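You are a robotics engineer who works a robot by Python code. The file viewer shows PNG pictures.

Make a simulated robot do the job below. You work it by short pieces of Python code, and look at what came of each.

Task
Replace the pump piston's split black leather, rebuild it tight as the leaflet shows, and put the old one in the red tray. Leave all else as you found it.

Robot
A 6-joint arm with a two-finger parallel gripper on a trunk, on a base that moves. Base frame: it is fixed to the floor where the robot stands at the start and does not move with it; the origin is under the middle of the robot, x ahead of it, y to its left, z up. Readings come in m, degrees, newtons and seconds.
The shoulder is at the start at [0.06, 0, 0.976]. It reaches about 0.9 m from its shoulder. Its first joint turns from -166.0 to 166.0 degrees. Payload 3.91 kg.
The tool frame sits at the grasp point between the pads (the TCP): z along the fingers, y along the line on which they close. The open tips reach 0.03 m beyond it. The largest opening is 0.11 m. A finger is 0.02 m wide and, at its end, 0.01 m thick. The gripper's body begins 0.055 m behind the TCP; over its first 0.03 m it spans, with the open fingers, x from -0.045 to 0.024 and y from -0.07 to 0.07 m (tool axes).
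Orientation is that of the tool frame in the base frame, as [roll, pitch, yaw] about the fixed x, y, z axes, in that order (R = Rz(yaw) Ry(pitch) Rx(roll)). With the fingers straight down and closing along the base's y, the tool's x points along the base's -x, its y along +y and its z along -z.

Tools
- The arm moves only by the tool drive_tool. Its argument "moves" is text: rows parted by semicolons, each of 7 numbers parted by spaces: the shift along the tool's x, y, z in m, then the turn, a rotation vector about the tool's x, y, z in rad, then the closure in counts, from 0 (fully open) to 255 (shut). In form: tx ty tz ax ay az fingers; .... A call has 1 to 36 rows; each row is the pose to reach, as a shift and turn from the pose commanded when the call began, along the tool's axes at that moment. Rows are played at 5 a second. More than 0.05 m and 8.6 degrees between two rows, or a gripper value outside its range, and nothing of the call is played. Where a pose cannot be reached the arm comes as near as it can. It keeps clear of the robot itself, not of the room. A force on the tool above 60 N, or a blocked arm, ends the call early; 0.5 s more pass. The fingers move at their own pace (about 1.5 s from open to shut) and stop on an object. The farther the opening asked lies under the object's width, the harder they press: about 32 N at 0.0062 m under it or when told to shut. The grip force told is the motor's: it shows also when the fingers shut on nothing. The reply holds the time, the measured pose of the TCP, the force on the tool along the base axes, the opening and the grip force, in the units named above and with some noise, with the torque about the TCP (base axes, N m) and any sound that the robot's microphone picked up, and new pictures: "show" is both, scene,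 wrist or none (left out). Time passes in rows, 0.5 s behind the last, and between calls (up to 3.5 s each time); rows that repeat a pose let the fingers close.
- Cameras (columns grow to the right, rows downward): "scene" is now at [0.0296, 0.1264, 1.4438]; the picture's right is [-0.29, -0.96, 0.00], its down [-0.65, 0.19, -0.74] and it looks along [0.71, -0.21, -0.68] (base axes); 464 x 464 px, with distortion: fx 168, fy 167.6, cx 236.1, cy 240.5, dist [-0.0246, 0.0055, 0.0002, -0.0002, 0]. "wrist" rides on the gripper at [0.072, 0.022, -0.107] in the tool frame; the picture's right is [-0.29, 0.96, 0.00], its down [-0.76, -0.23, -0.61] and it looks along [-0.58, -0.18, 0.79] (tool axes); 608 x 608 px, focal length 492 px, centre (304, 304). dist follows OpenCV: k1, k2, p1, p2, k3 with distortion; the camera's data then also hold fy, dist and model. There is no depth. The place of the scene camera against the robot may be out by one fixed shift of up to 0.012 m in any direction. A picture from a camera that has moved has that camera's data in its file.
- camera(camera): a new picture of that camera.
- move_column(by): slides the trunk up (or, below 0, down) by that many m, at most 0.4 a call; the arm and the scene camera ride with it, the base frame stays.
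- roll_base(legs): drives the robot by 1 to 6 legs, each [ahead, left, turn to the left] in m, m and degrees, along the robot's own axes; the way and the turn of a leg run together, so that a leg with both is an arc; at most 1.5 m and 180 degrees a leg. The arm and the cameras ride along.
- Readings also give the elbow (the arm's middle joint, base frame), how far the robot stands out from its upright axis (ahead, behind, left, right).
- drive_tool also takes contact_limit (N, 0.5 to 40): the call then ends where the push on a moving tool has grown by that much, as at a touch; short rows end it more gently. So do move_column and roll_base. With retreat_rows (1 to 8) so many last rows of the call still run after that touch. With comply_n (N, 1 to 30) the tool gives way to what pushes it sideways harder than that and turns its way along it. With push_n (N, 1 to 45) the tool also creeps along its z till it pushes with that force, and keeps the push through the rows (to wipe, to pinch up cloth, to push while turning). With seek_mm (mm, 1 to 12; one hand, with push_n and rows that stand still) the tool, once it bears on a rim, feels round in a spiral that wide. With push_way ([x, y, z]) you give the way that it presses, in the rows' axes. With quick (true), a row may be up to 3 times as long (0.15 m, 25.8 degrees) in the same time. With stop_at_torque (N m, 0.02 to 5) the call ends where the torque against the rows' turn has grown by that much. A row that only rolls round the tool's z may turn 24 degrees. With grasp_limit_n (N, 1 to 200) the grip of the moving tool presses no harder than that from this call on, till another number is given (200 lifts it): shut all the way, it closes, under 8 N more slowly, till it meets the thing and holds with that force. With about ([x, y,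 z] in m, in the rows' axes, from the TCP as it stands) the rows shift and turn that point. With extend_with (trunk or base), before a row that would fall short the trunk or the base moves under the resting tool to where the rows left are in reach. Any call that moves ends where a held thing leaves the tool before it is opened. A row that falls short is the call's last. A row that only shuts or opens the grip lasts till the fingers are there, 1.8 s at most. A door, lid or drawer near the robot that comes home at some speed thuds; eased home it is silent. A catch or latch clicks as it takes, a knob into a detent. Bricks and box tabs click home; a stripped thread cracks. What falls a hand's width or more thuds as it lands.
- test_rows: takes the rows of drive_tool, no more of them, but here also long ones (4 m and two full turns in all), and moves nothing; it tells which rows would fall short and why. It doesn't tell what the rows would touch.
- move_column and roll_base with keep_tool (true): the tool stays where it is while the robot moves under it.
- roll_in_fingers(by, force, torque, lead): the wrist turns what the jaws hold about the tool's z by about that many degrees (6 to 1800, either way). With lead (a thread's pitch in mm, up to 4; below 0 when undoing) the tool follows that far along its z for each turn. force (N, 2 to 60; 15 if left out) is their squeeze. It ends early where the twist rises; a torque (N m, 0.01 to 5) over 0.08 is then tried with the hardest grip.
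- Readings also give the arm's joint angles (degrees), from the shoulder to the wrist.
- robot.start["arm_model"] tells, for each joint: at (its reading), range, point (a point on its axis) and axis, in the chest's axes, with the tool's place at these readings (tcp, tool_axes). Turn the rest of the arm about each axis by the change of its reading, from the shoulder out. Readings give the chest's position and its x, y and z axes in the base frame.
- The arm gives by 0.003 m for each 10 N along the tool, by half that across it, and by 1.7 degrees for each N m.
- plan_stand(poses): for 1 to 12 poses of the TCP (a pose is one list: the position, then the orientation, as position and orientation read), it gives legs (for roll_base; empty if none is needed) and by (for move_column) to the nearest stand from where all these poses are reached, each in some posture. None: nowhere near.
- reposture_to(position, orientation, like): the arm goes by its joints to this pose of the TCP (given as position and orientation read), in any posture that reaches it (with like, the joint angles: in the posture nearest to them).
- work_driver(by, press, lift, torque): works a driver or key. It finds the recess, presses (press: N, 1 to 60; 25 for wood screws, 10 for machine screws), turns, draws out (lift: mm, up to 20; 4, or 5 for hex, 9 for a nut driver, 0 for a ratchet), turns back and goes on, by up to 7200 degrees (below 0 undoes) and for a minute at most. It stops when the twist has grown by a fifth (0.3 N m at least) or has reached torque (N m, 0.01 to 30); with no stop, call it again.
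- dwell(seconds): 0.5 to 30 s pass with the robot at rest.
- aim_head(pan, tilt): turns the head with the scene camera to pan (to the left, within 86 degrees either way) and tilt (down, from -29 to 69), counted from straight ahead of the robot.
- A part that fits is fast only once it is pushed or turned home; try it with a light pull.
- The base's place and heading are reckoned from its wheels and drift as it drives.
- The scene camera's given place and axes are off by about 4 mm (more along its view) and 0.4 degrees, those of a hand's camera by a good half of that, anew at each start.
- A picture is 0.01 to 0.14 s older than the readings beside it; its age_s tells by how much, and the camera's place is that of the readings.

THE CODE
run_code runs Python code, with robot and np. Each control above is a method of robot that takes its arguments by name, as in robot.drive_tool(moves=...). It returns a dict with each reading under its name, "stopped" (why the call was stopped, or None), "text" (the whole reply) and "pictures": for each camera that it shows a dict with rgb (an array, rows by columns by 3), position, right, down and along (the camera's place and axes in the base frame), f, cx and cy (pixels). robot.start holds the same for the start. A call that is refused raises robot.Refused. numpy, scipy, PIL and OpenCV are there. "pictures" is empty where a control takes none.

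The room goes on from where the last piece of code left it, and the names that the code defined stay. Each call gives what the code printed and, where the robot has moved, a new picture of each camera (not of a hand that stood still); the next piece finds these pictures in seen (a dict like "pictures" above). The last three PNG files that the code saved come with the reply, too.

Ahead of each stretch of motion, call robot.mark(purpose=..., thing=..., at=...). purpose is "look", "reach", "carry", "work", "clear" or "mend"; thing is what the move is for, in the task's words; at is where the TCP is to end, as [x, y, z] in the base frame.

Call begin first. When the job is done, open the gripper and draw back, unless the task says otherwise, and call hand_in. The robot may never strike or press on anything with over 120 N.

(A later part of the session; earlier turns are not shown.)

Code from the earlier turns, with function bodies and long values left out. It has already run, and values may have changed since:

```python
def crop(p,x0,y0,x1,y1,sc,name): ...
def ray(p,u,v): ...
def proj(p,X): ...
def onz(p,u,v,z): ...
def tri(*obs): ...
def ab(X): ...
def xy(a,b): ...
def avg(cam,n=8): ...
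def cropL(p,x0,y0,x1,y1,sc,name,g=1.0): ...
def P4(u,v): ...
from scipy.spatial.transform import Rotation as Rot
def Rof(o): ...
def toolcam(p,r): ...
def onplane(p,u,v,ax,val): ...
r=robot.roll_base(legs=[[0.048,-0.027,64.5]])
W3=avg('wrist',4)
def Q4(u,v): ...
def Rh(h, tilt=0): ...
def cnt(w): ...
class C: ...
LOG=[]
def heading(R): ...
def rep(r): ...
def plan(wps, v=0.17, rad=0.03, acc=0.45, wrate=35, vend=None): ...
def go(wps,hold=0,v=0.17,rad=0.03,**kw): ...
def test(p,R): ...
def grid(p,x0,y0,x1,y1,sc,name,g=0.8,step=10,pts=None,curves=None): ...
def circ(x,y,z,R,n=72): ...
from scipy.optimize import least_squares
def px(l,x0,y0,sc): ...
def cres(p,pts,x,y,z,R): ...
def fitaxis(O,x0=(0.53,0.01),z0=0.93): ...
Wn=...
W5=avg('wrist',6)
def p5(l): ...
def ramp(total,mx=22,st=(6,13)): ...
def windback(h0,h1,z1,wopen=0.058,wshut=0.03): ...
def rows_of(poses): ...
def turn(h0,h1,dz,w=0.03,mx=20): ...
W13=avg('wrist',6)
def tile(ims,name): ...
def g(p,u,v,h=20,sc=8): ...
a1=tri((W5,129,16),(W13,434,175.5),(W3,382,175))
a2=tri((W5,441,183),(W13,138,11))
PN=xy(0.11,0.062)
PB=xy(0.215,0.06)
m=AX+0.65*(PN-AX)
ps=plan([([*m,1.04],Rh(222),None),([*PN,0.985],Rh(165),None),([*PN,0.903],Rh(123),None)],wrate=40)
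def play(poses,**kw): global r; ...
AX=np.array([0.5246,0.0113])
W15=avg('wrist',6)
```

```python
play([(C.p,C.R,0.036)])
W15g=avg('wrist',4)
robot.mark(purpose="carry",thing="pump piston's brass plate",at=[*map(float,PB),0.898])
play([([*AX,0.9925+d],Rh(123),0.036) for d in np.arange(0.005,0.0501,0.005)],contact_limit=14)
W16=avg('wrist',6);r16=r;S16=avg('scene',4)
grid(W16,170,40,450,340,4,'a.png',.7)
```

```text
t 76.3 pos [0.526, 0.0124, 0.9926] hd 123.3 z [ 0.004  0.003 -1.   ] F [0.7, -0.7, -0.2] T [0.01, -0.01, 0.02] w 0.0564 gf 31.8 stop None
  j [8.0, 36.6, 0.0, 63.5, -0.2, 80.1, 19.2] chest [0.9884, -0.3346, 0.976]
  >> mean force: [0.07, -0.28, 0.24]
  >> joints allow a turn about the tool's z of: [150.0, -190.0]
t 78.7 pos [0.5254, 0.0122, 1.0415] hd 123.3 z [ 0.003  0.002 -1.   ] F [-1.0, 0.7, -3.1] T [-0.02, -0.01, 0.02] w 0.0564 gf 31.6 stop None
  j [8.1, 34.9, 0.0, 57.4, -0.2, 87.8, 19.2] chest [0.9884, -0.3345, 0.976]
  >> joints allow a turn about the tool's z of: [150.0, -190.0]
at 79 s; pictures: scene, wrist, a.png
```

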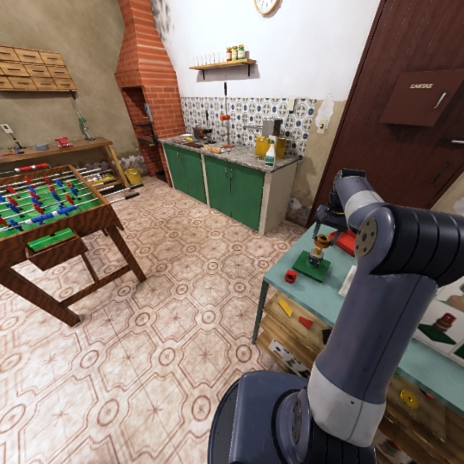

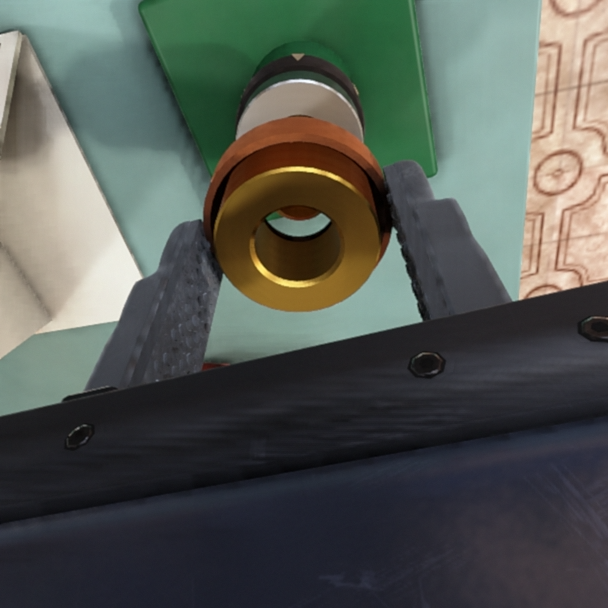

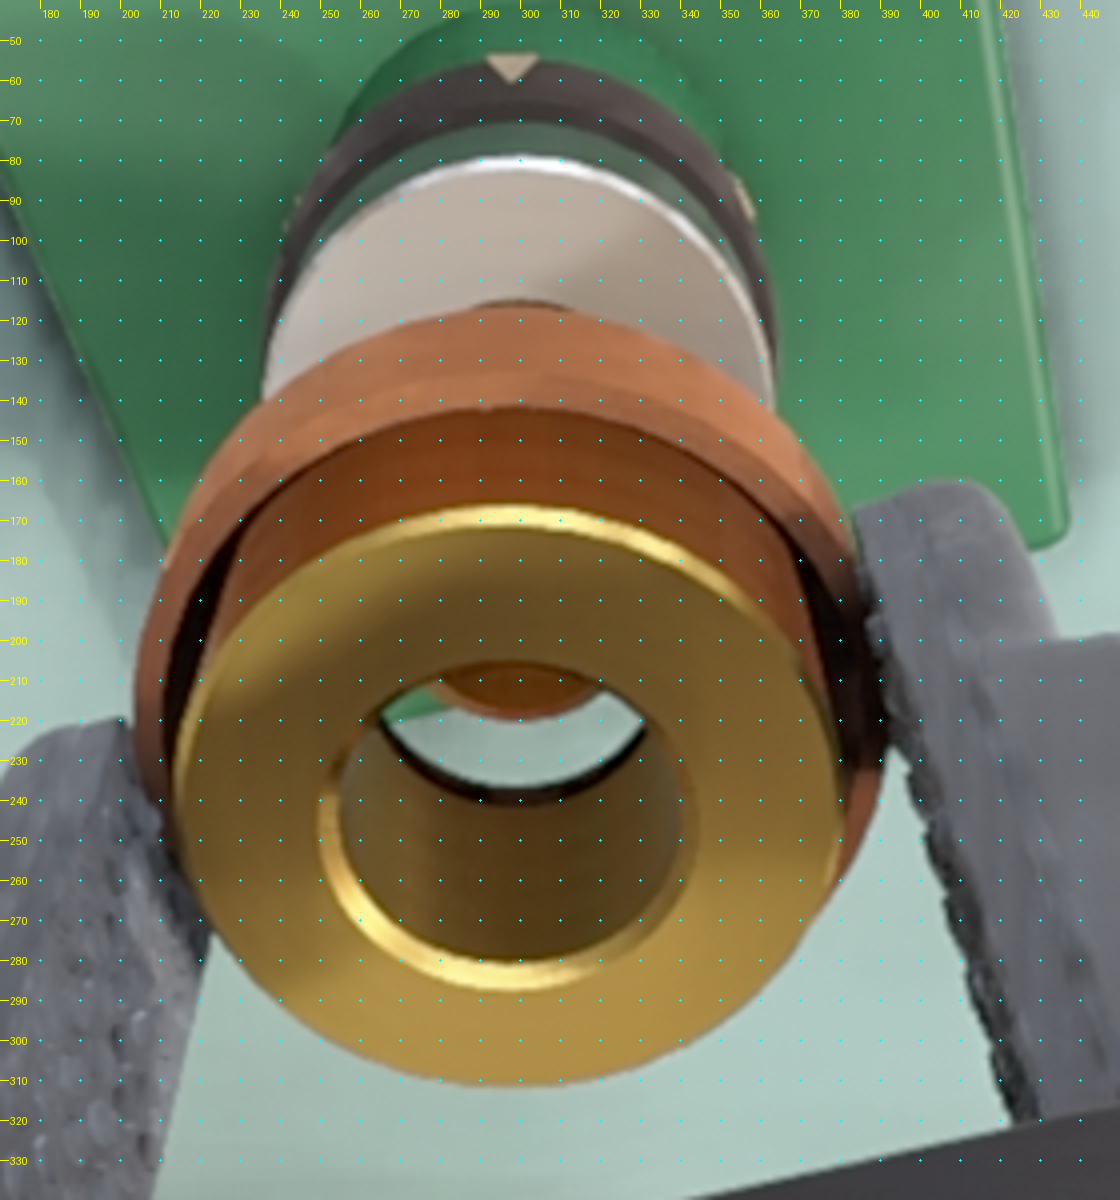

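```python
Wc=dict(Wn);Wc['position']=np.array([0.0688,0.023,-0.107])
def p4(l,y0=60): return px(l,170,y0,4)
def fitc(pts,R=None,z=None,name=''):
    if R is not None: f=lambda q:cres(Wc,pts,q[0],q[1],q[2],R);x0=[0,0,.03]
    elif z is not None: f=lambda q:cres(Wc,pts,q[0],q[1],z,q[2]);x0=[0,0,.03]
    else: f=lambda q:np.array(cres(Wc,pts,0,q[0],q[1],q[2]))/(q[1]+.107)*.137;x0=[0,.03,.03]
    so=least_squares(lambda q:1000*np.array(f(q)),x0,x_scale=.01)
    print(name,'xyz' if R else 'xyR' if z is not None else 'yzR',so.x,'rms %.2f'%np.sqrt(np.mean(so.fun**2)));return so.x
F15={'spin':[(367,850),(400,778),(510,736),(615,775),(653,860),(625,935),(515,980),(400,935)],
'brass':[(176,720),(200,610),(280,505),(400,438),(515,423),(650,447),(770,530),(835,635),(852,740),(810,870),(680,975),(515,1008),(350,968),(220,850)],
'brassin':[(324,745),(370,635),(510,578),(650,635),(702,745)],
'lipout':[(136,620),(150,720),(180,790),(150,520),(880,530),(895,630),(880,730),(845,795),(515,290),(350,325),(690,335)],
'brownbot':[(205,400),(290,300),(400,242),(520,221),(650,245),(760,315),(830,400)],
'greybot':[(310,275),(400,212),(520,184),(640,210),(730,280)],
'blackbot':[(260,245),(340,155),(440,103),(600,108),(700,160),(770,230)]}
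for k,v in F15.items():
    q=fitc(p4(v),name=k);print('    z world %.4f'%(0.9925-q[1]))
F16={'greytop':[(262,390),(290,290),(370,200),(440,167),(520,155),(620,175),(710,245),(760,330),(775,410)],'greybot':[(335,220),(420,145),(520,122),(620,145),(700,215)],'blackbot':[(310,185),(380,105),(460,66),(580,70),(660,108),(730,175)]}
for k,v in F16.items():
    q=fitc(p4(v,40),name=k);print('    z world %.4f'%(1.0417-q[1]))
q=fitc(p4([(235,600),(300,470),(400,395),(515,367),(630,390),(725,460)]),name='nut bottom W12')
q=fitc(p4([(212,690),(260,570),(370,478),(515,446),(650,478),(760,570),(802,680)]),name='nut top W12')
cropL(S16,290,200,370,290,10,'b.png',.7)
```

```text
spin yzR [ 0.0002 -0.0003  0.0095] rms 0.13
    z world 0.9928
brass yzR [0.0004 0.0144 0.0239] rms 0.21
    z world 0.9781
brassin yzR [0.0002 0.0138 0.0134] rms 0.10
    z world 0.9787
lipout yzR [0.0002 0.0258 0.0286] rms 0.18
    z world 0.9667
brownbot yzR [0.0004 0.0413 0.0285] rms 0.07
    z world 0.9512
greybot yzR [0.0003 0.0637 0.0249] rms 0.07
    z world 0.9288
blackbot yzR [0.0001 0.0782 0.0285] rms 0.11
    z world 0.9143
greytop yzR [-0.0002  0.0947  0.0265] rms 0.06
    z world 0.9470
greybot yzR [-0.0001  0.1158  0.025 ] rms 0.03
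    z world 0.9259
blackbot yzR [0.     0.1264 0.0287] rms 0.11
    z world 0.9153
nut bottom W12 yzR [0.0004 0.0298 0.0216] rms 0.25
nut top W12 yzR [-0.0001  0.0172  0.0213] rms 0.13
at 79 s; pictures: b.png
```

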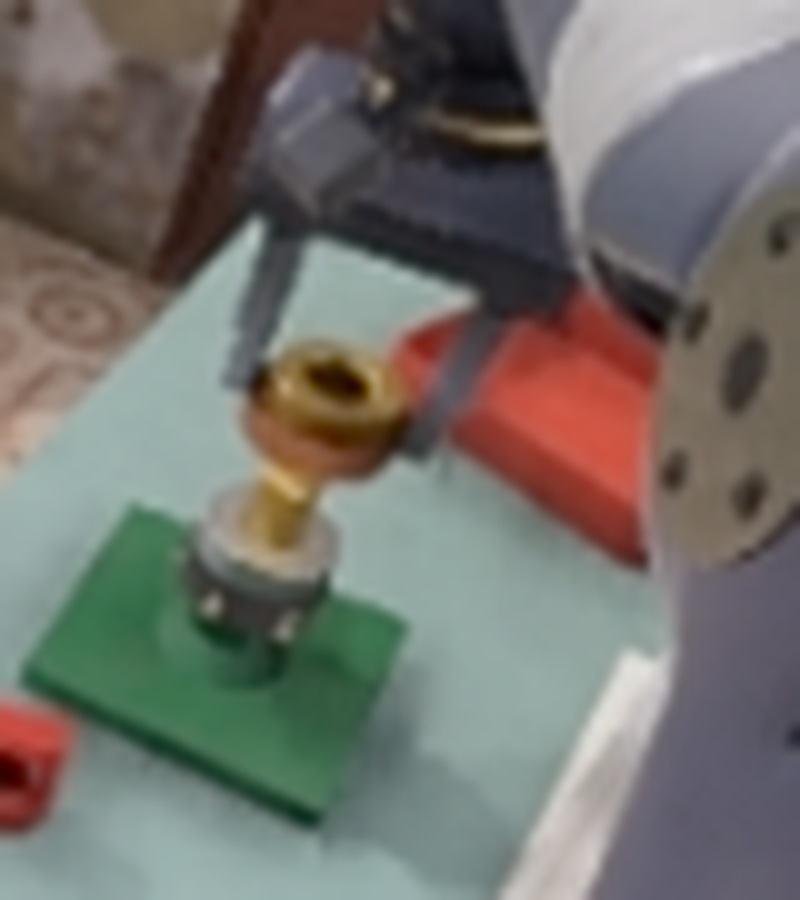

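```python
PB=xy(0.22,0.06);PG=xy(0.335,0.054);PO=xy(0.46,0.05)
robot.mark(purpose="carry",thing="upper leather with brass plate",at=[*map(float,PB),0.9035])
m=AX+0.1*(PB-AX)
play(plan([([*m,1.048],None,None),([*PB,1.04],None,None),([*PB,0.912],None,None)],v=0.14,acc=0.35,rad=0.05))
play([([*PB,z],Rh(123),0.036) for z in np.arange(0.910,0.892,-0.002)],contact_limit=3)
W17=avg('wrist',4);r17=r;print(C.p)
```

```text
t 81.5 pos [0.6464, -0.0615, 0.9113] hd 123.3 z [ 0.003  0.002 -1.   ] F [0.6, -0.2, -2.8] T [0.03, -0.02, 0.0] w 0.0564 gf 32.2 stop None
  j [10.5, 22.5, 0.0, 100.2, -0.2, 57.3, 16.8] chest [0.9886, -0.3347, 0.976]
  >> joints allow a turn about the tool's z of: [150.0, -190.0]
t 83.4 pos [0.6482, -0.0621, 0.9029] hd 123.3 z [ 0.002  0.003 -1.   ] F [-0.1, 0.8, -2.6] T [0.04, 0.01, -0.02] w 0.0564 gf 32.1 stop stopped in row 7: the force on the tool changed by as much as was asked; the commanded pose now lies on the row's line, as far along as the tool got
  j [10.5, 23.4, 0.0, 100.9, -0.2, 55.8, 16.8] chest [0.9887, -0.3347, 0.976]
  >> joints allow a turn about the tool's z of: [150.0, -190.0]
  >> stopped in row 7: the force on the tool changed by as much as was asked; the commanded pose now lies on the row's line, as far along as the tool got
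[ 0.6465 -0.062   0.9029]
at 83 s; pictures: scene, wrist
```

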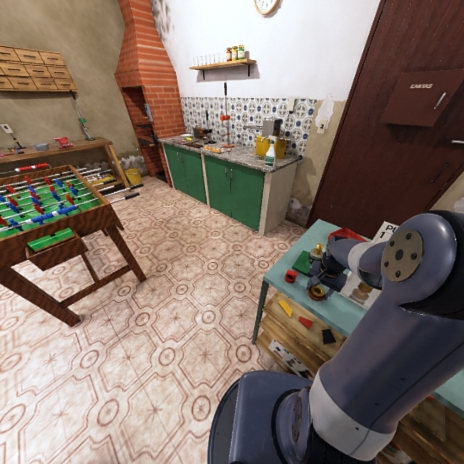

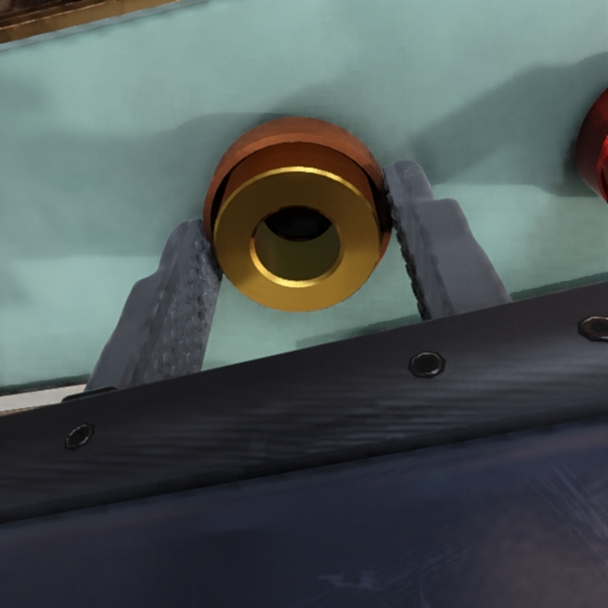

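```python
ZB=0.9027
robot.mark(purpose="clear",thing="upper leather with brass plate",at=[*map(float,PB),0.903])
play([(C.p,C.R,0.072)])
robot.mark(purpose="reach",thing="grey spacer",at=[*map(float,AX),0.970])
go([([*PB,1.015],None,0.072),([*AX,1.045],None,0.07),([*AX,0.970],None,0.07,0.10)],rad=0.04)
W18=avg('wrist',6);r18=r
grid(W18,170,60,450,360,4,'a.png',.7)
```

```text
t 84.0 pos [0.6477, -0.0612, 0.9019] hd 123.3 z [ 0.003  0.004 -1.   ] F [-0.2, -0.2, -0.6] T [0.02, -0.01, -0.01] w 0.0723 gf 0.1 stop None
  j [10.4, 23.5, 0.0, 100.8, -0.3, 55.7, 16.9] chest [0.9879, -0.3349, 0.9758]
  >> mean force: [-0.42, -0.1, -0.64]
  >> joints allow a turn about the tool's z of: [150.0, -190.0]
t 87.1 pos [0.5241, 0.0118, 0.9689] hd 123.0 z [ 0.  0. -1.] F [0.4, 0.2, 0.8] T [0.0, -0.03, -0.05] w 0.0691 gf 0.1 stop None
  j [8.0, 37.6, 0.0, 65.9, -0.1, 76.3, 19.3] chest [0.9875, -0.3347, 0.9758]
  >> joints allow a turn about the tool's z of: [150.0, -190.0]
at 87 s; pictures: scene, wrist, a.png
```

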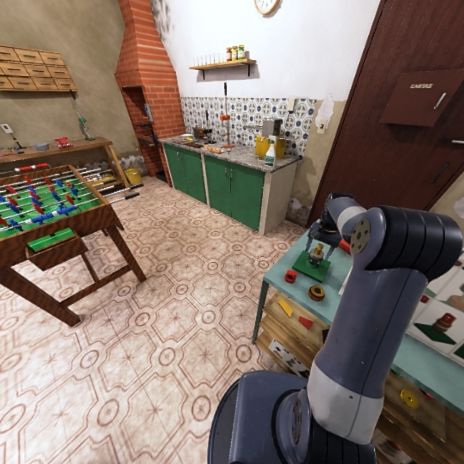

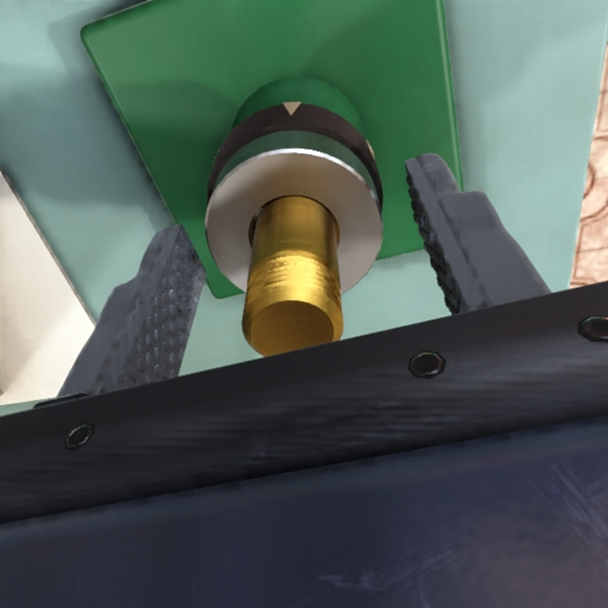

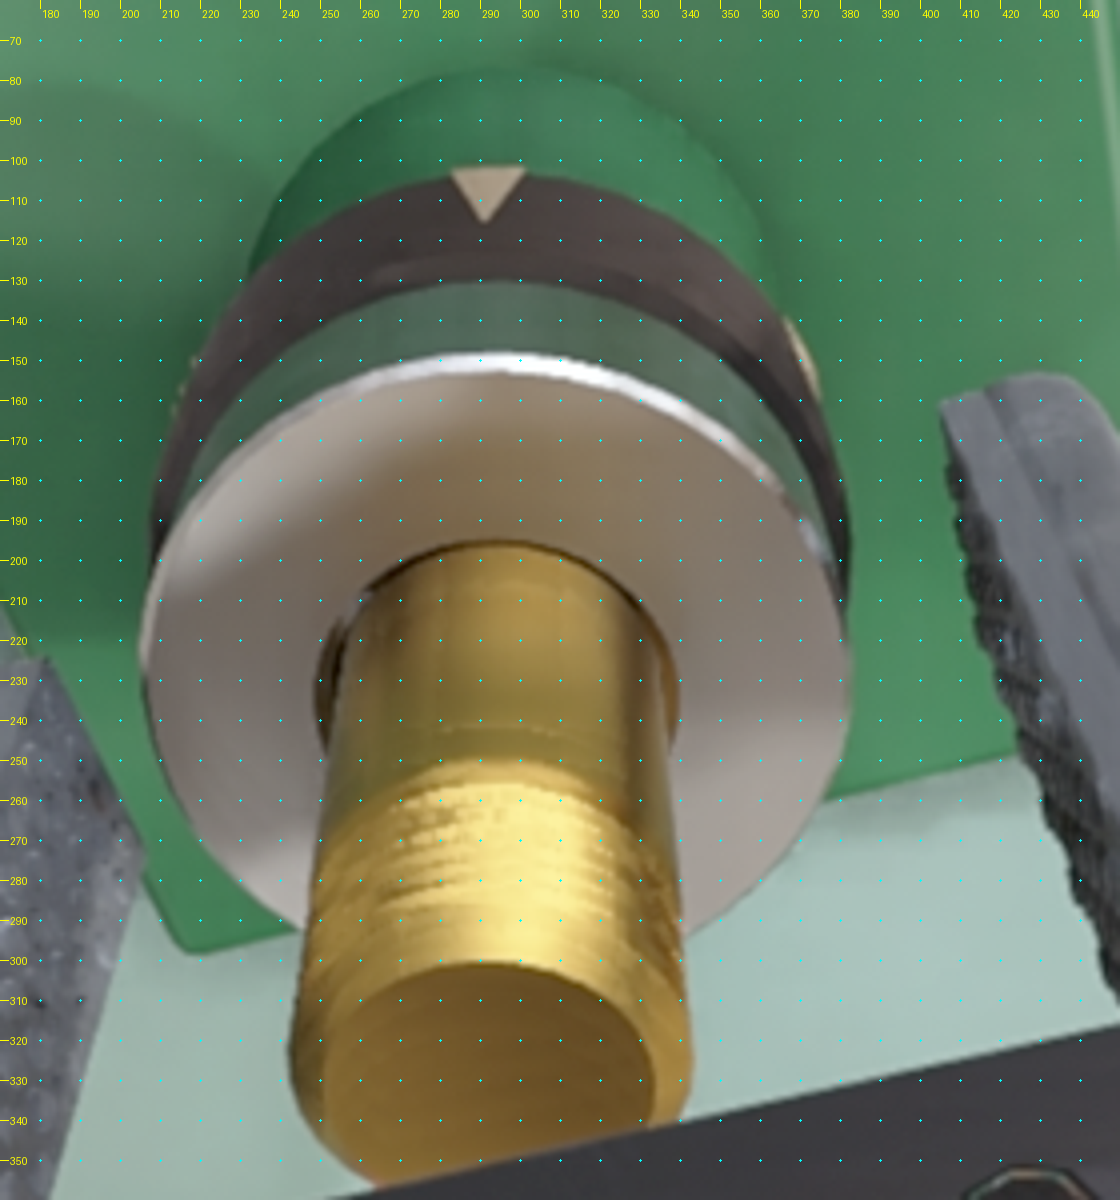

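```python
F18={'greytop':[(140,650),(165,540),(250,430),(370,370),(500,351),(620,372),(740,440),(825,560),(852,690),(825,800),(750,895),(690,935),(290,930),(200,850),(150,750)],
'greyin':[(315,690),(345,610),(420,555),(500,539),(590,562),(655,620),(680,700)],
'greybot':[(195,460),(260,370),(370,302),(495,280),(620,300),(730,365),(795,460)],
'blackbot':[(205,345),(270,250),(370,190),(440,175),(540,176),(640,202),(720,255),(780,320)],
'spin':[(322,1085),(350,1020),(420,975),(490,961),(570,978),(635,1030),(656,1085)]}
for k,v in F18.items():
    q=fitc(p4(v),name=k);print('    z world %.4f'%(0.9697-q[1]))
fitc(p4(F18['spin']),R=0.0095);fitc(p4(F18['greytop']),z=0.9697-0.9508);fitc(p4(F18['greybot']),R=0.0255);fitc(p4(F18['blackbot']),R=0.0286)
```

```text
greytop yzR [-0.0013  0.0214  0.0265] rms 0.17
    z world 0.9483
greyin yzR [-0.001   0.0206  0.0135] rms 0.04
    z world 0.9491
greybot yzR [-0.0013  0.0372  0.0262] rms 0.11
    z world 0.9325
blackbot yzR [-0.0016  0.0559  0.0288] rms 0.16
    z world 0.9138
spin yzR [ -1815.4332 114157.2102  91514.24  ] rms 5.83
    z world -114156.2405
 xyz [ 0.0778  0.0259 -0.107 ] rms 0.00
 xyR [ 0.0013 -0.0008  0.026 ] rms 0.16
 xyz [ 0.0019 -0.0006  0.0331] rms 0.12
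 xyz [ 0.0004 -0.0014  0.0548] rms 0.19
at 87 s; pictures: none, as the robot has not moved
```

```python
def tw(dx,dy): return (C.R@np.array([dx,dy,0]))[:2]
AXg=AX+tw(0.001,-0.001)
play([([*AXg,0.970],C.R,0.064),([*AXg,0.970],C.R,0.04)])
W18g=avg('wrist',4)
assert 0.049<r['width']<0.054
robot.mark(purpose="carry",thing="grey spacer",at=[*map(float,PG),0.8965])
play(plan([([*AXg,1.04],None,None,0.06),([*AXg,1.056],None,None),([*PG,1.03],None,None),([*PG,0.904],None,None)],v=0.15,acc=0.4,rad=0.05))
if not r['stopped']:
    play([([*PG,z],Rh(123),0.04) for z in np.arange(0.902,0.886,-0.002)],contact_limit=3)
W19=avg('wrist',4);r19=r;print(C.p)
```

```text
t 87.8 pos [0.5268, 0.0127, 0.9694] hd 123.0 z [ 0.  0. -1.] F [0.2, -0.9, 2.0] T [0.04, -0.03, 0.02] w 0.0516 gf 31.8 stop None
  j [8.1, 37.5, 0.0, 66.1, -0.1, 76.3, 19.2] chest [0.9875, -0.3347, 0.9758]
  >> joints allow a turn about the tool's z of: [150.0, -190.0]
t 92.3 pos [0.75, -0.0096, 0.9053] hd 123.0 z [ 0.  0. -1.] F [0.5, 1.0, -0.3] T [0.0, 0.01, 0.04] w 0.0516 gf 31.6 stop None
  j [28.1, 19.6, 0.0, 106.1, -0.1, 54.2, -0.8] chest [0.9881, -0.3348, 0.9758]
  >> joints allow a turn about the tool's z of: [170.0, -170.0]
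t 94.0 pos [0.7504, -0.0088, 0.895] hd 123.0 z [ 0.001  0.001 -1.   ] F [-0.2, -0.1, 1.8] T [-0.03, -0.03, 0.01] w 0.0516 gf 32.0 stop stopped in row 6: the force on the tool changed by as much as was asked; the commanded pose now lies on the row's line, as far along as the tool got
  j [28.1, 20.5, 0.0, 106.6, -0.2, 52.7, -0.8] chest [0.9881, -0.3348, 0.9758]
  >> joints allow a turn about the tool's z of: [170.0, -170.0]
  >> stopped in row 6: the force on the tool changed by as much as was asked; the commanded pose now lies on the row's line, as far along as the tool got
[ 0.7491 -0.0097  0.895 ]
at 94 s; pictures: scene, wrist
```

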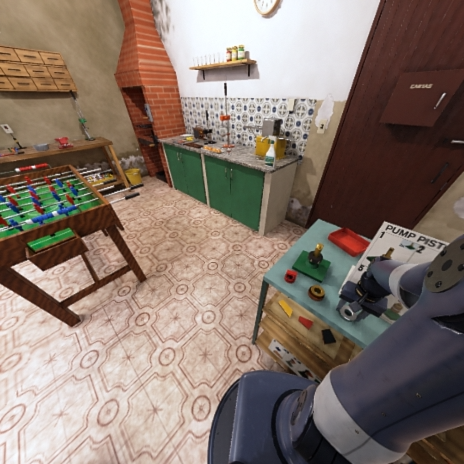

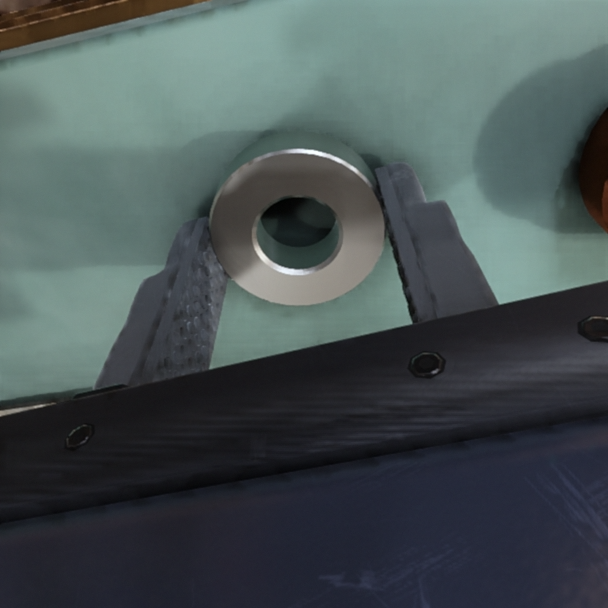

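```python
ZG=0.895
robot.mark(purpose="clear",thing="grey spacer",at=[*map(float,PG),0.895])
play([(C.p,C.R,0.07)])
robot.mark(purpose="reach",thing="split black leather",at=[*map(float,AXg),0.9545])
go([([*PG,1.015],None,0.074),([*AXg,1.045],None,0.074),([*AXg,0.9545],None,0.074,0.10)],rad=0.04)
W20=avg('wrist',6);r20=r
grid(W20,170,60,450,360,4,'a.png',.6)
```

```text
t 95.2 pos [0.7504, -0.0093, 0.8956] hd 123.1 z [ 0.002  0.003 -1.   ] F [-0.4, -0.7, -0.2] T [-0.01, 0.02, 0.01] w 0.07 gf 0.1 stop None
  j [28.1, 20.6, 0.0, 106.7, -0.2, 52.6, -0.8] chest [0.9881, -0.3348, 0.9758]
  >> mean force: [-0.21, 0.05, 0.13]
  >> joints allow a turn about the tool's z of: [170.0, -170.0]
t 99.2 pos [0.526, 0.0119, 0.9548] hd 123.1 z [ 0.002  0.003 -1.   ] F [-0.8, -0.2, 0.7] T [-0.01, 0.02, 0.0] w 0.0729 gf 0.0 stop None
  j [8.0, 38.3, 0.0, 67.6, -0.2, 74.1, 19.3] chest [0.9875, -0.3347, 0.9758]
  >> joints allow a turn about the tool's z of: [150.0, -190.0]
at 99 s; pictures: scene, wrist, a.png
```

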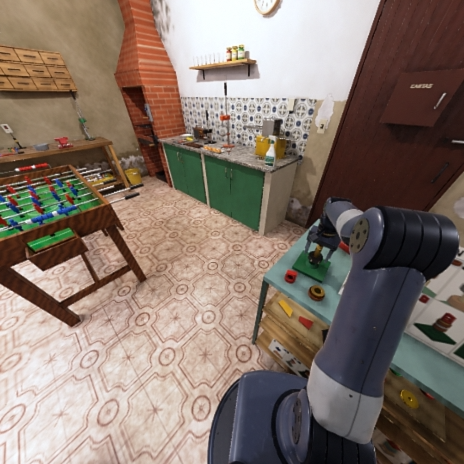

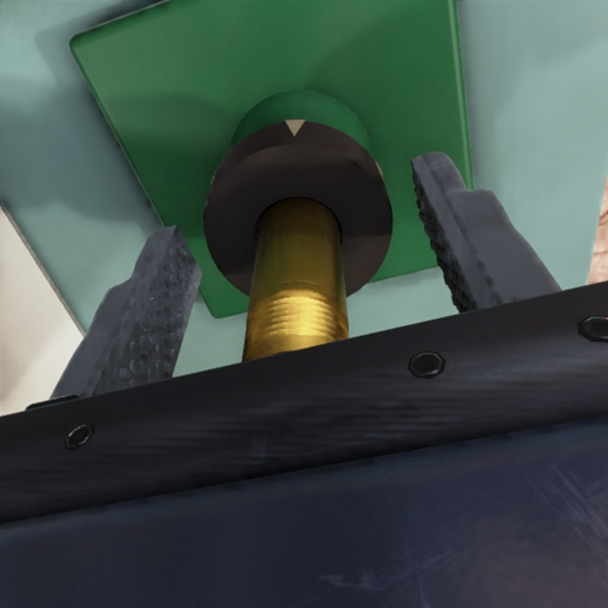

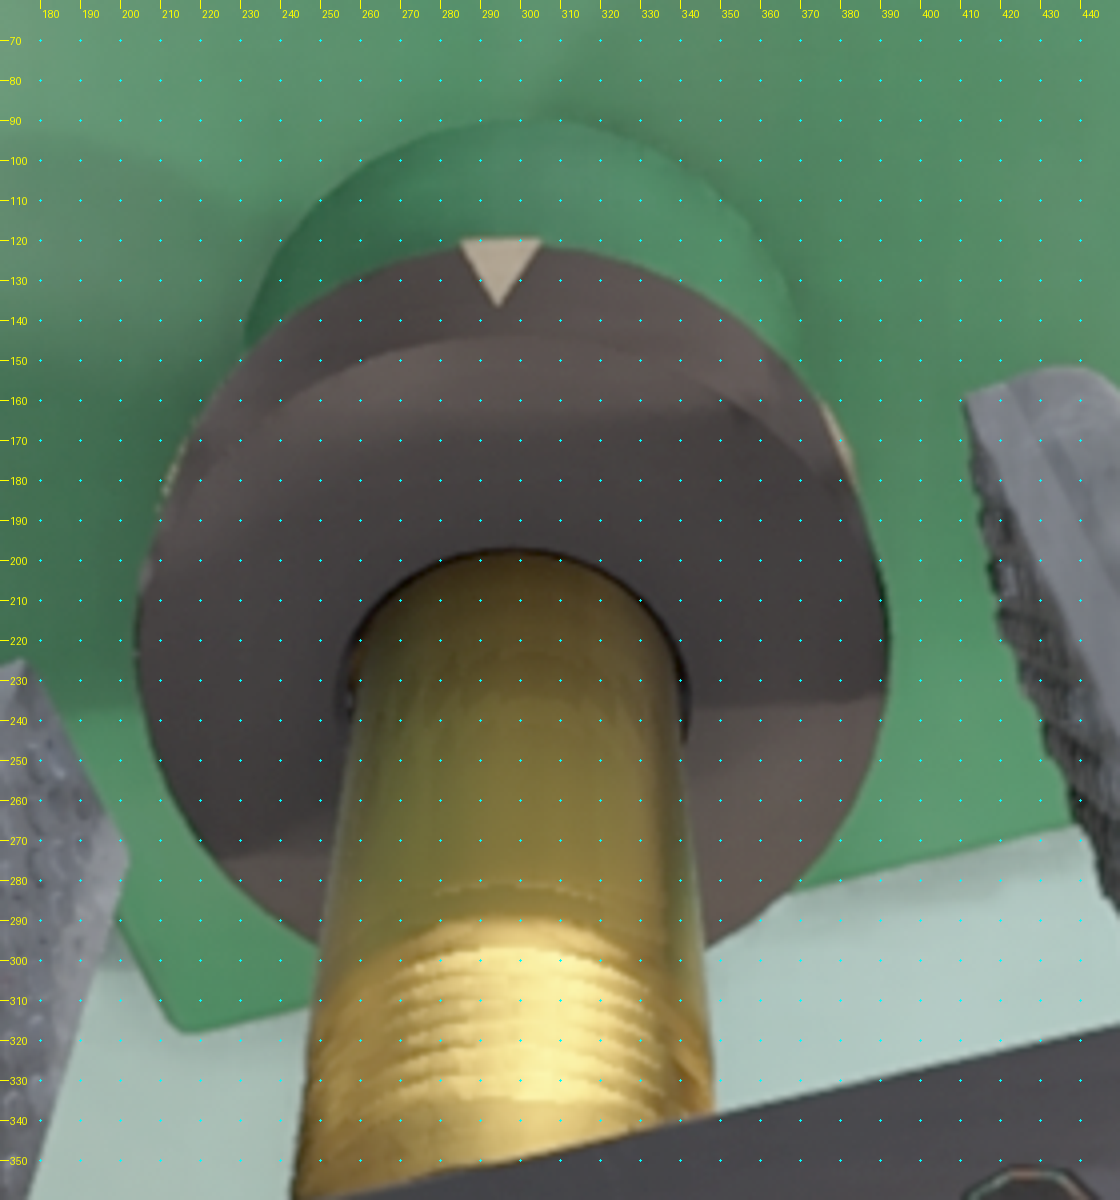

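```python
F20={'top':[(135,650),(160,540),(250,420),(380,355),(510,335),(640,355),(770,430),(860,530),(892,650),(870,780),(790,890),(705,950),(320,950),(220,865),(155,760)],
'in':[(335,700),(365,620),(435,565),(515,547),(600,570),(665,630),(692,710)]}
for k,v in F20.items():
    q=fitc(p4(v),name=k);print('    z world %.4f'%(0.9545-q[1]))
play([(C.p,C.R,0.044)])
W20g=avg('wrist',4)
assert 0.054<r['width']<0.059
robot.mark(purpose="carry",thing="split black leather",at=[*map(float,PO),0.896])
play(plan([([*AXg,1.03],None,None,0.06),([*AXg,1.056],None,None),([*xy(0.30,0.07),1.03],None,None),([*PO,0.98],None,None),([*PO,0.904],None,None)],v=0.16,acc=0.4,rad=0.05))
if not r['stopped']:
    play([([*PO,z],Rh(123),0.044) for z in np.arange(0.902,0.886,-0.002)],contact_limit=3)
W21=avg('wrist',4);r21=r;print(C.p);S21=avg('scene',6)
cropL(S21,260,200,464,380,6,'a.png',.7)
```

```text
top yzR [0.0002 0.0208 0.0276] rms 0.23
    z world 0.9337
in yzR [0.0002 0.0193 0.013 ] rms 0.12
    z world 0.9352
t 99.7 pos [0.526, 0.012, 0.9553] hd 123.1 z [-0.    -0.006 -1.   ] F [-1.0, 0.1, -0.1] T [0.01, -0.02, 0.04] w 0.0566 gf 31.7 stop None
  j [8.2, 38.4, 0.0, 67.4, 0.3, 74.4, 19.0] chest [0.9875, -0.3347, 0.9758]
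  >> mean force: [-0.19, -0.17, 0.04]
  >> joints allow a turn about the tool's z of: [150.0, -190.0]
t 104.7 pos [0.8613, 0.0498, 0.903] hd 123.2 z [-0.001 -0.001 -1.   ] F [0.4, -0.3, 0.7] T [0.01, -0.01, 0.0] w 0.0566 gf 31.8 stop None
  j [48.3, 21.4, 0.0, 103.6, 0.0, 54.9, -21.2] chest [0.9883, -0.3346, 0.9758]
  >> joints allow a turn about the tool's z of: [190.0, -150.0]
t 106.1 pos [0.8597, 0.0511, 0.8987] hd 123.2 z [-0.003 -0.002 -1.   ] F [0.4, -0.3, 0.6] T [-0.03, 0.0, 0.01] w 0.0566 gf 32.0 stop stopped in row 4: the force on the tool changed by as much as was asked; the commanded pose now lies on the row's line, as far along as the tool got
  j [48.3, 22.0, 0.0, 103.8, 0.1, 54.2, -21.2] chest [0.9883, -0.3347, 0.9758]
  >> joints allow a turn about the tool's z of: [190.0, -150.0]
  >> stopped in row 4: the force on the tool changed by as much as was asked; the commanded pose now lies on the row's line, as far along as the tool got
[0.8594 0.0493 0.8987]
at 106 s; pictures: scene, wrist, a.png
```

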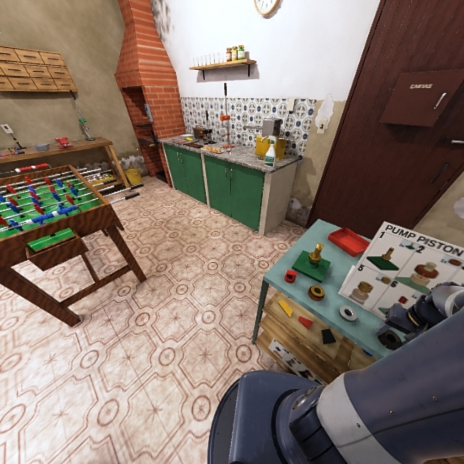

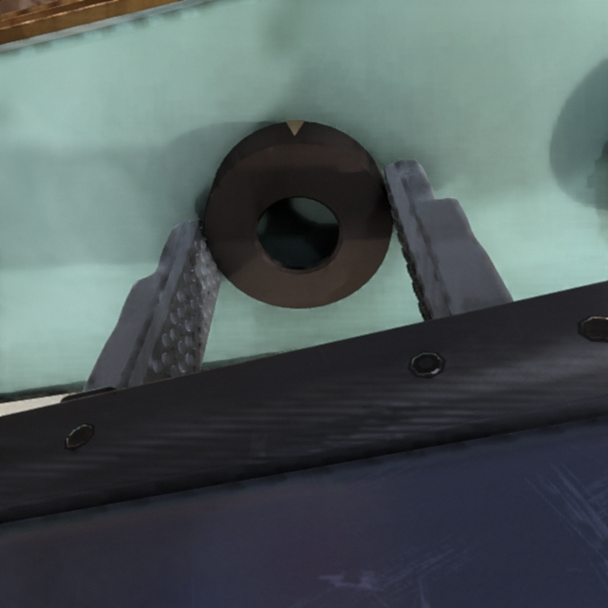

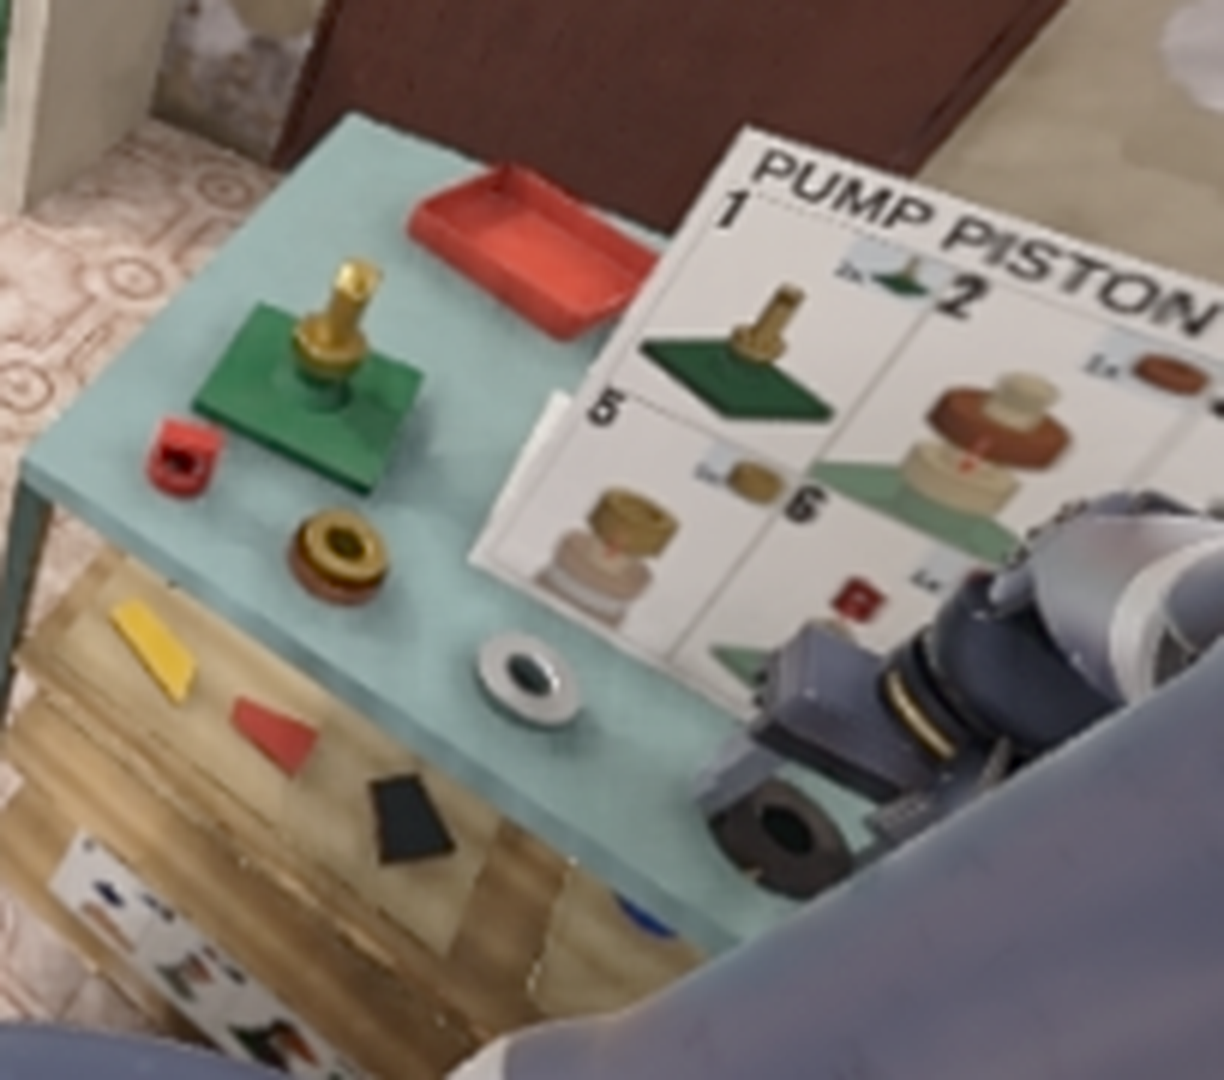

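```python
ZO=0.8987
robot.mark(purpose="clear",thing="split black leather",at=[*map(float,PO),0.899])
play([(C.p,C.R,0.074)])
PH=xy(0.797,0.168)
ps=plan([([*PO,0.975],None,0.08),([*xy(0.79,0.04),0.985],Rh(202),None),([*PH,0.965],Rh(210),None)],v=0.19,rad=0.05,wrate=38)
print(len(ps),robot.test_rows(moves=rows_of(ps))['text'])
robot.mark(purpose="reach",thing="new leather",at=[1.08,0.316,0.903])
play(ps)
W22=avg('wrist',6);r22=r;S22=avg('scene',6)
cropL(S22,300,200,464,380,6,'a.png',.7)
grid(W22,120,20,480,380,3,'b.png',.7)
```

```text
t 106.6 pos [0.861, 0.0512, 0.8962] hd 123.2 z [-0.003 -0.002 -1.   ] F [-0.4, -0.1, -0.5] T [0.01, -0.02, -0.06] w 0.0739 gf 0.1 stop None
  j [48.4, 22.0, 0.0, 103.8, 0.1, 54.1, -21.3] chest [0.9883, -0.3346, 0.9758]
  >> mean force: [-0.05, -0.32, 0.24]
  >> joints allow a turn about the tool's z of: [190.0, -150.0]
18 every row is in reach
t 111.3 pos [1.0919, 0.3217, 0.9645] hd 210.1 z [-0.  0. -1.] F [0.1, -0.3, 0.3] T [0.0, -0.02, 0.02] w 0.0793 gf 0.1 stop None
  j [74.4, 61.9, 0.0, 23.8, 0.1, 94.3, -134.0] chest [0.9893, -0.3338, 0.977]
  >> joints allow a turn about the tool's z of: [300.0, -30.0]
at 111 s; pictures: scene, wrist, a.png, b.png
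```

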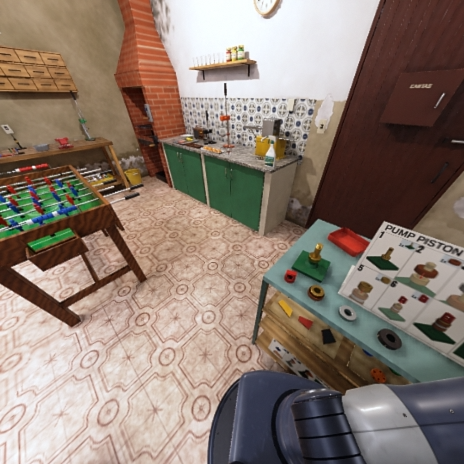

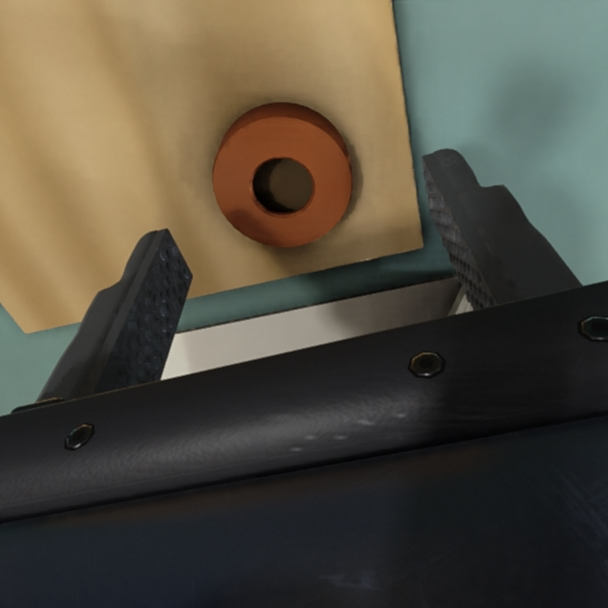

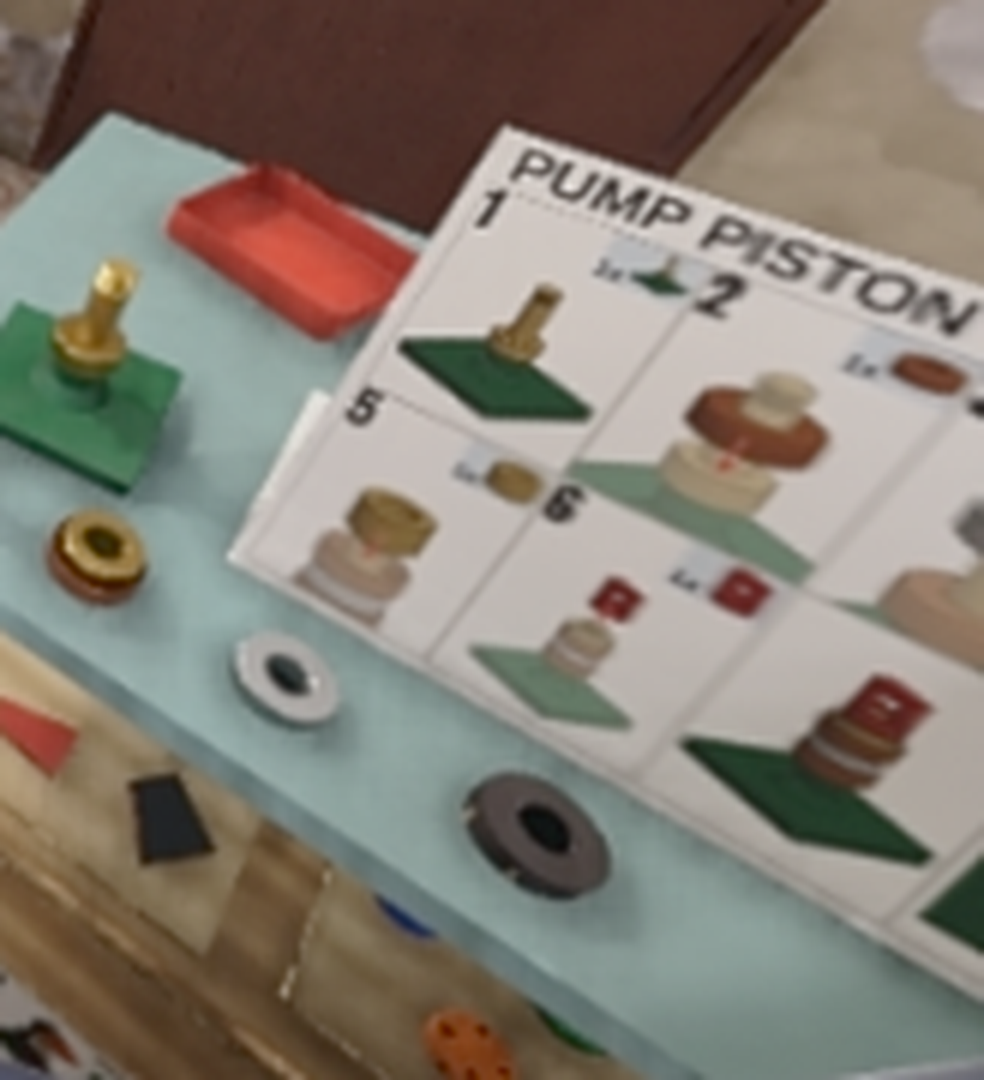

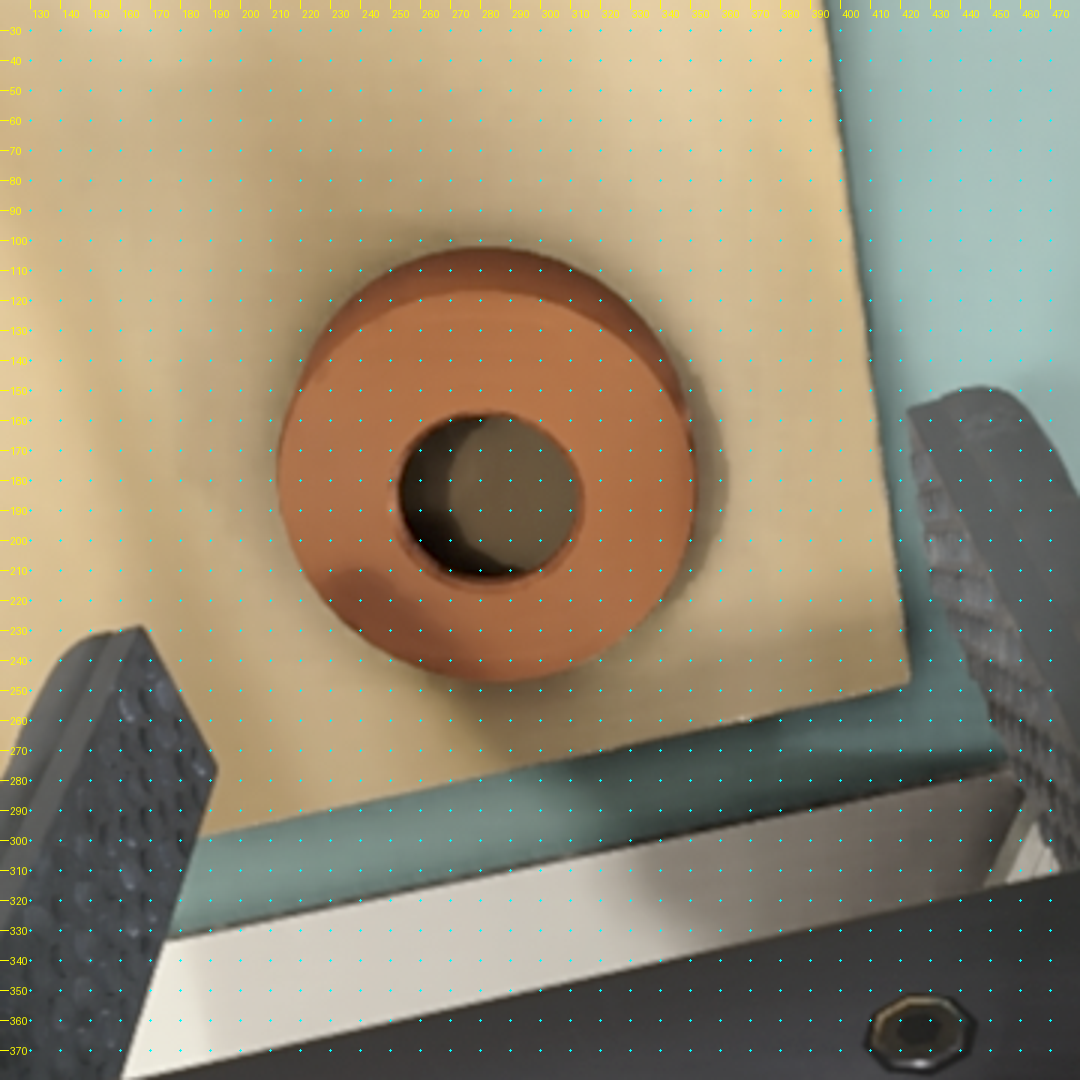

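```python
def p3(l): return px(l,120,20,3)
top=p3([(277,475),(295,400),(360,325),(480,289),(600,320),(675,405),(696,490),(680,570),(610,650),(495,683),(380,648),(300,565)])
inn=p3([(393,497),(420,435),(485,411),(555,435),(584,497),(560,565),(490,593),(420,565)])
bot=p3([(325,330),(390,268),(485,245),(580,270),(650,330)])
a=fitc(top,R=0.0273);fitc(inn,R=0.0129);fitc(bot,R=0.0285);b=fitc(inn,z=a[2]-0.0005);fitc(bot,z=a[2]+0.017)
print('top z',0.965-a[2])
for uv in p3([(165,942),(1005,772)]):print('stand edge',onz(Wc,*uv,0.965-0.863))
for uv in p3([(200,838),(910,682)]):print('board edge',onz(Wc,*uv,0.965-0.867))
```

```text
xyz [-0.0063 -0.0088  0.0743] rms 0.20
 xyz [ 0.056   0.0244 -0.107 ] rms 0.00
 xyz [-0.0097 -0.0107  0.1021] rms 0.09
 xyR [-0.0066 -0.0088  0.0127] rms 0.12
 xyR [-0.0056 -0.009   0.027 ] rms 0.09
top z 0.890749875697158
stand edge [-0.0836 -0.0993  0.102 ]
stand edge [-0.0902  0.0554  0.102 ]
board edge [-0.0607 -0.0806  0.098 ]
board edge [-0.0651  0.0421  0.098 ]
at 111 s; pictures: none, as the robot has not moved
```

```python
PW=PH+tw(-0.007,-0.009)
robot.mark(purpose="reach",thing="new leather",at=[*map(float,PW),0.908])
go([([*PW,0.935],None,0.076),([*PW,0.909],None,0.076)],v=0.07,rad=0.015)
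W23=avg('wrist',6);r23=r
grid(W23,170,60,450,360,4,'a.png',.7)
```

```text
t 112.7 pos [1.0816, 0.3248, 0.9082] hd 210.1 z [-0.001 -0.002 -1.   ] F [0.4, 0.3, -0.9] T [-0.02, 0.01, 0.0] w 0.0763 gf 0.0 stop None
  j [73.3, 63.7, 0.0, 29.8, 0.1, 86.6, -133.0] chest [0.9893, -0.3337, 0.977]
  >> joints allow a turn about the tool's z of: [300.0, -40.0]
at 113 s; pictures: scene, wrist, a.png
```

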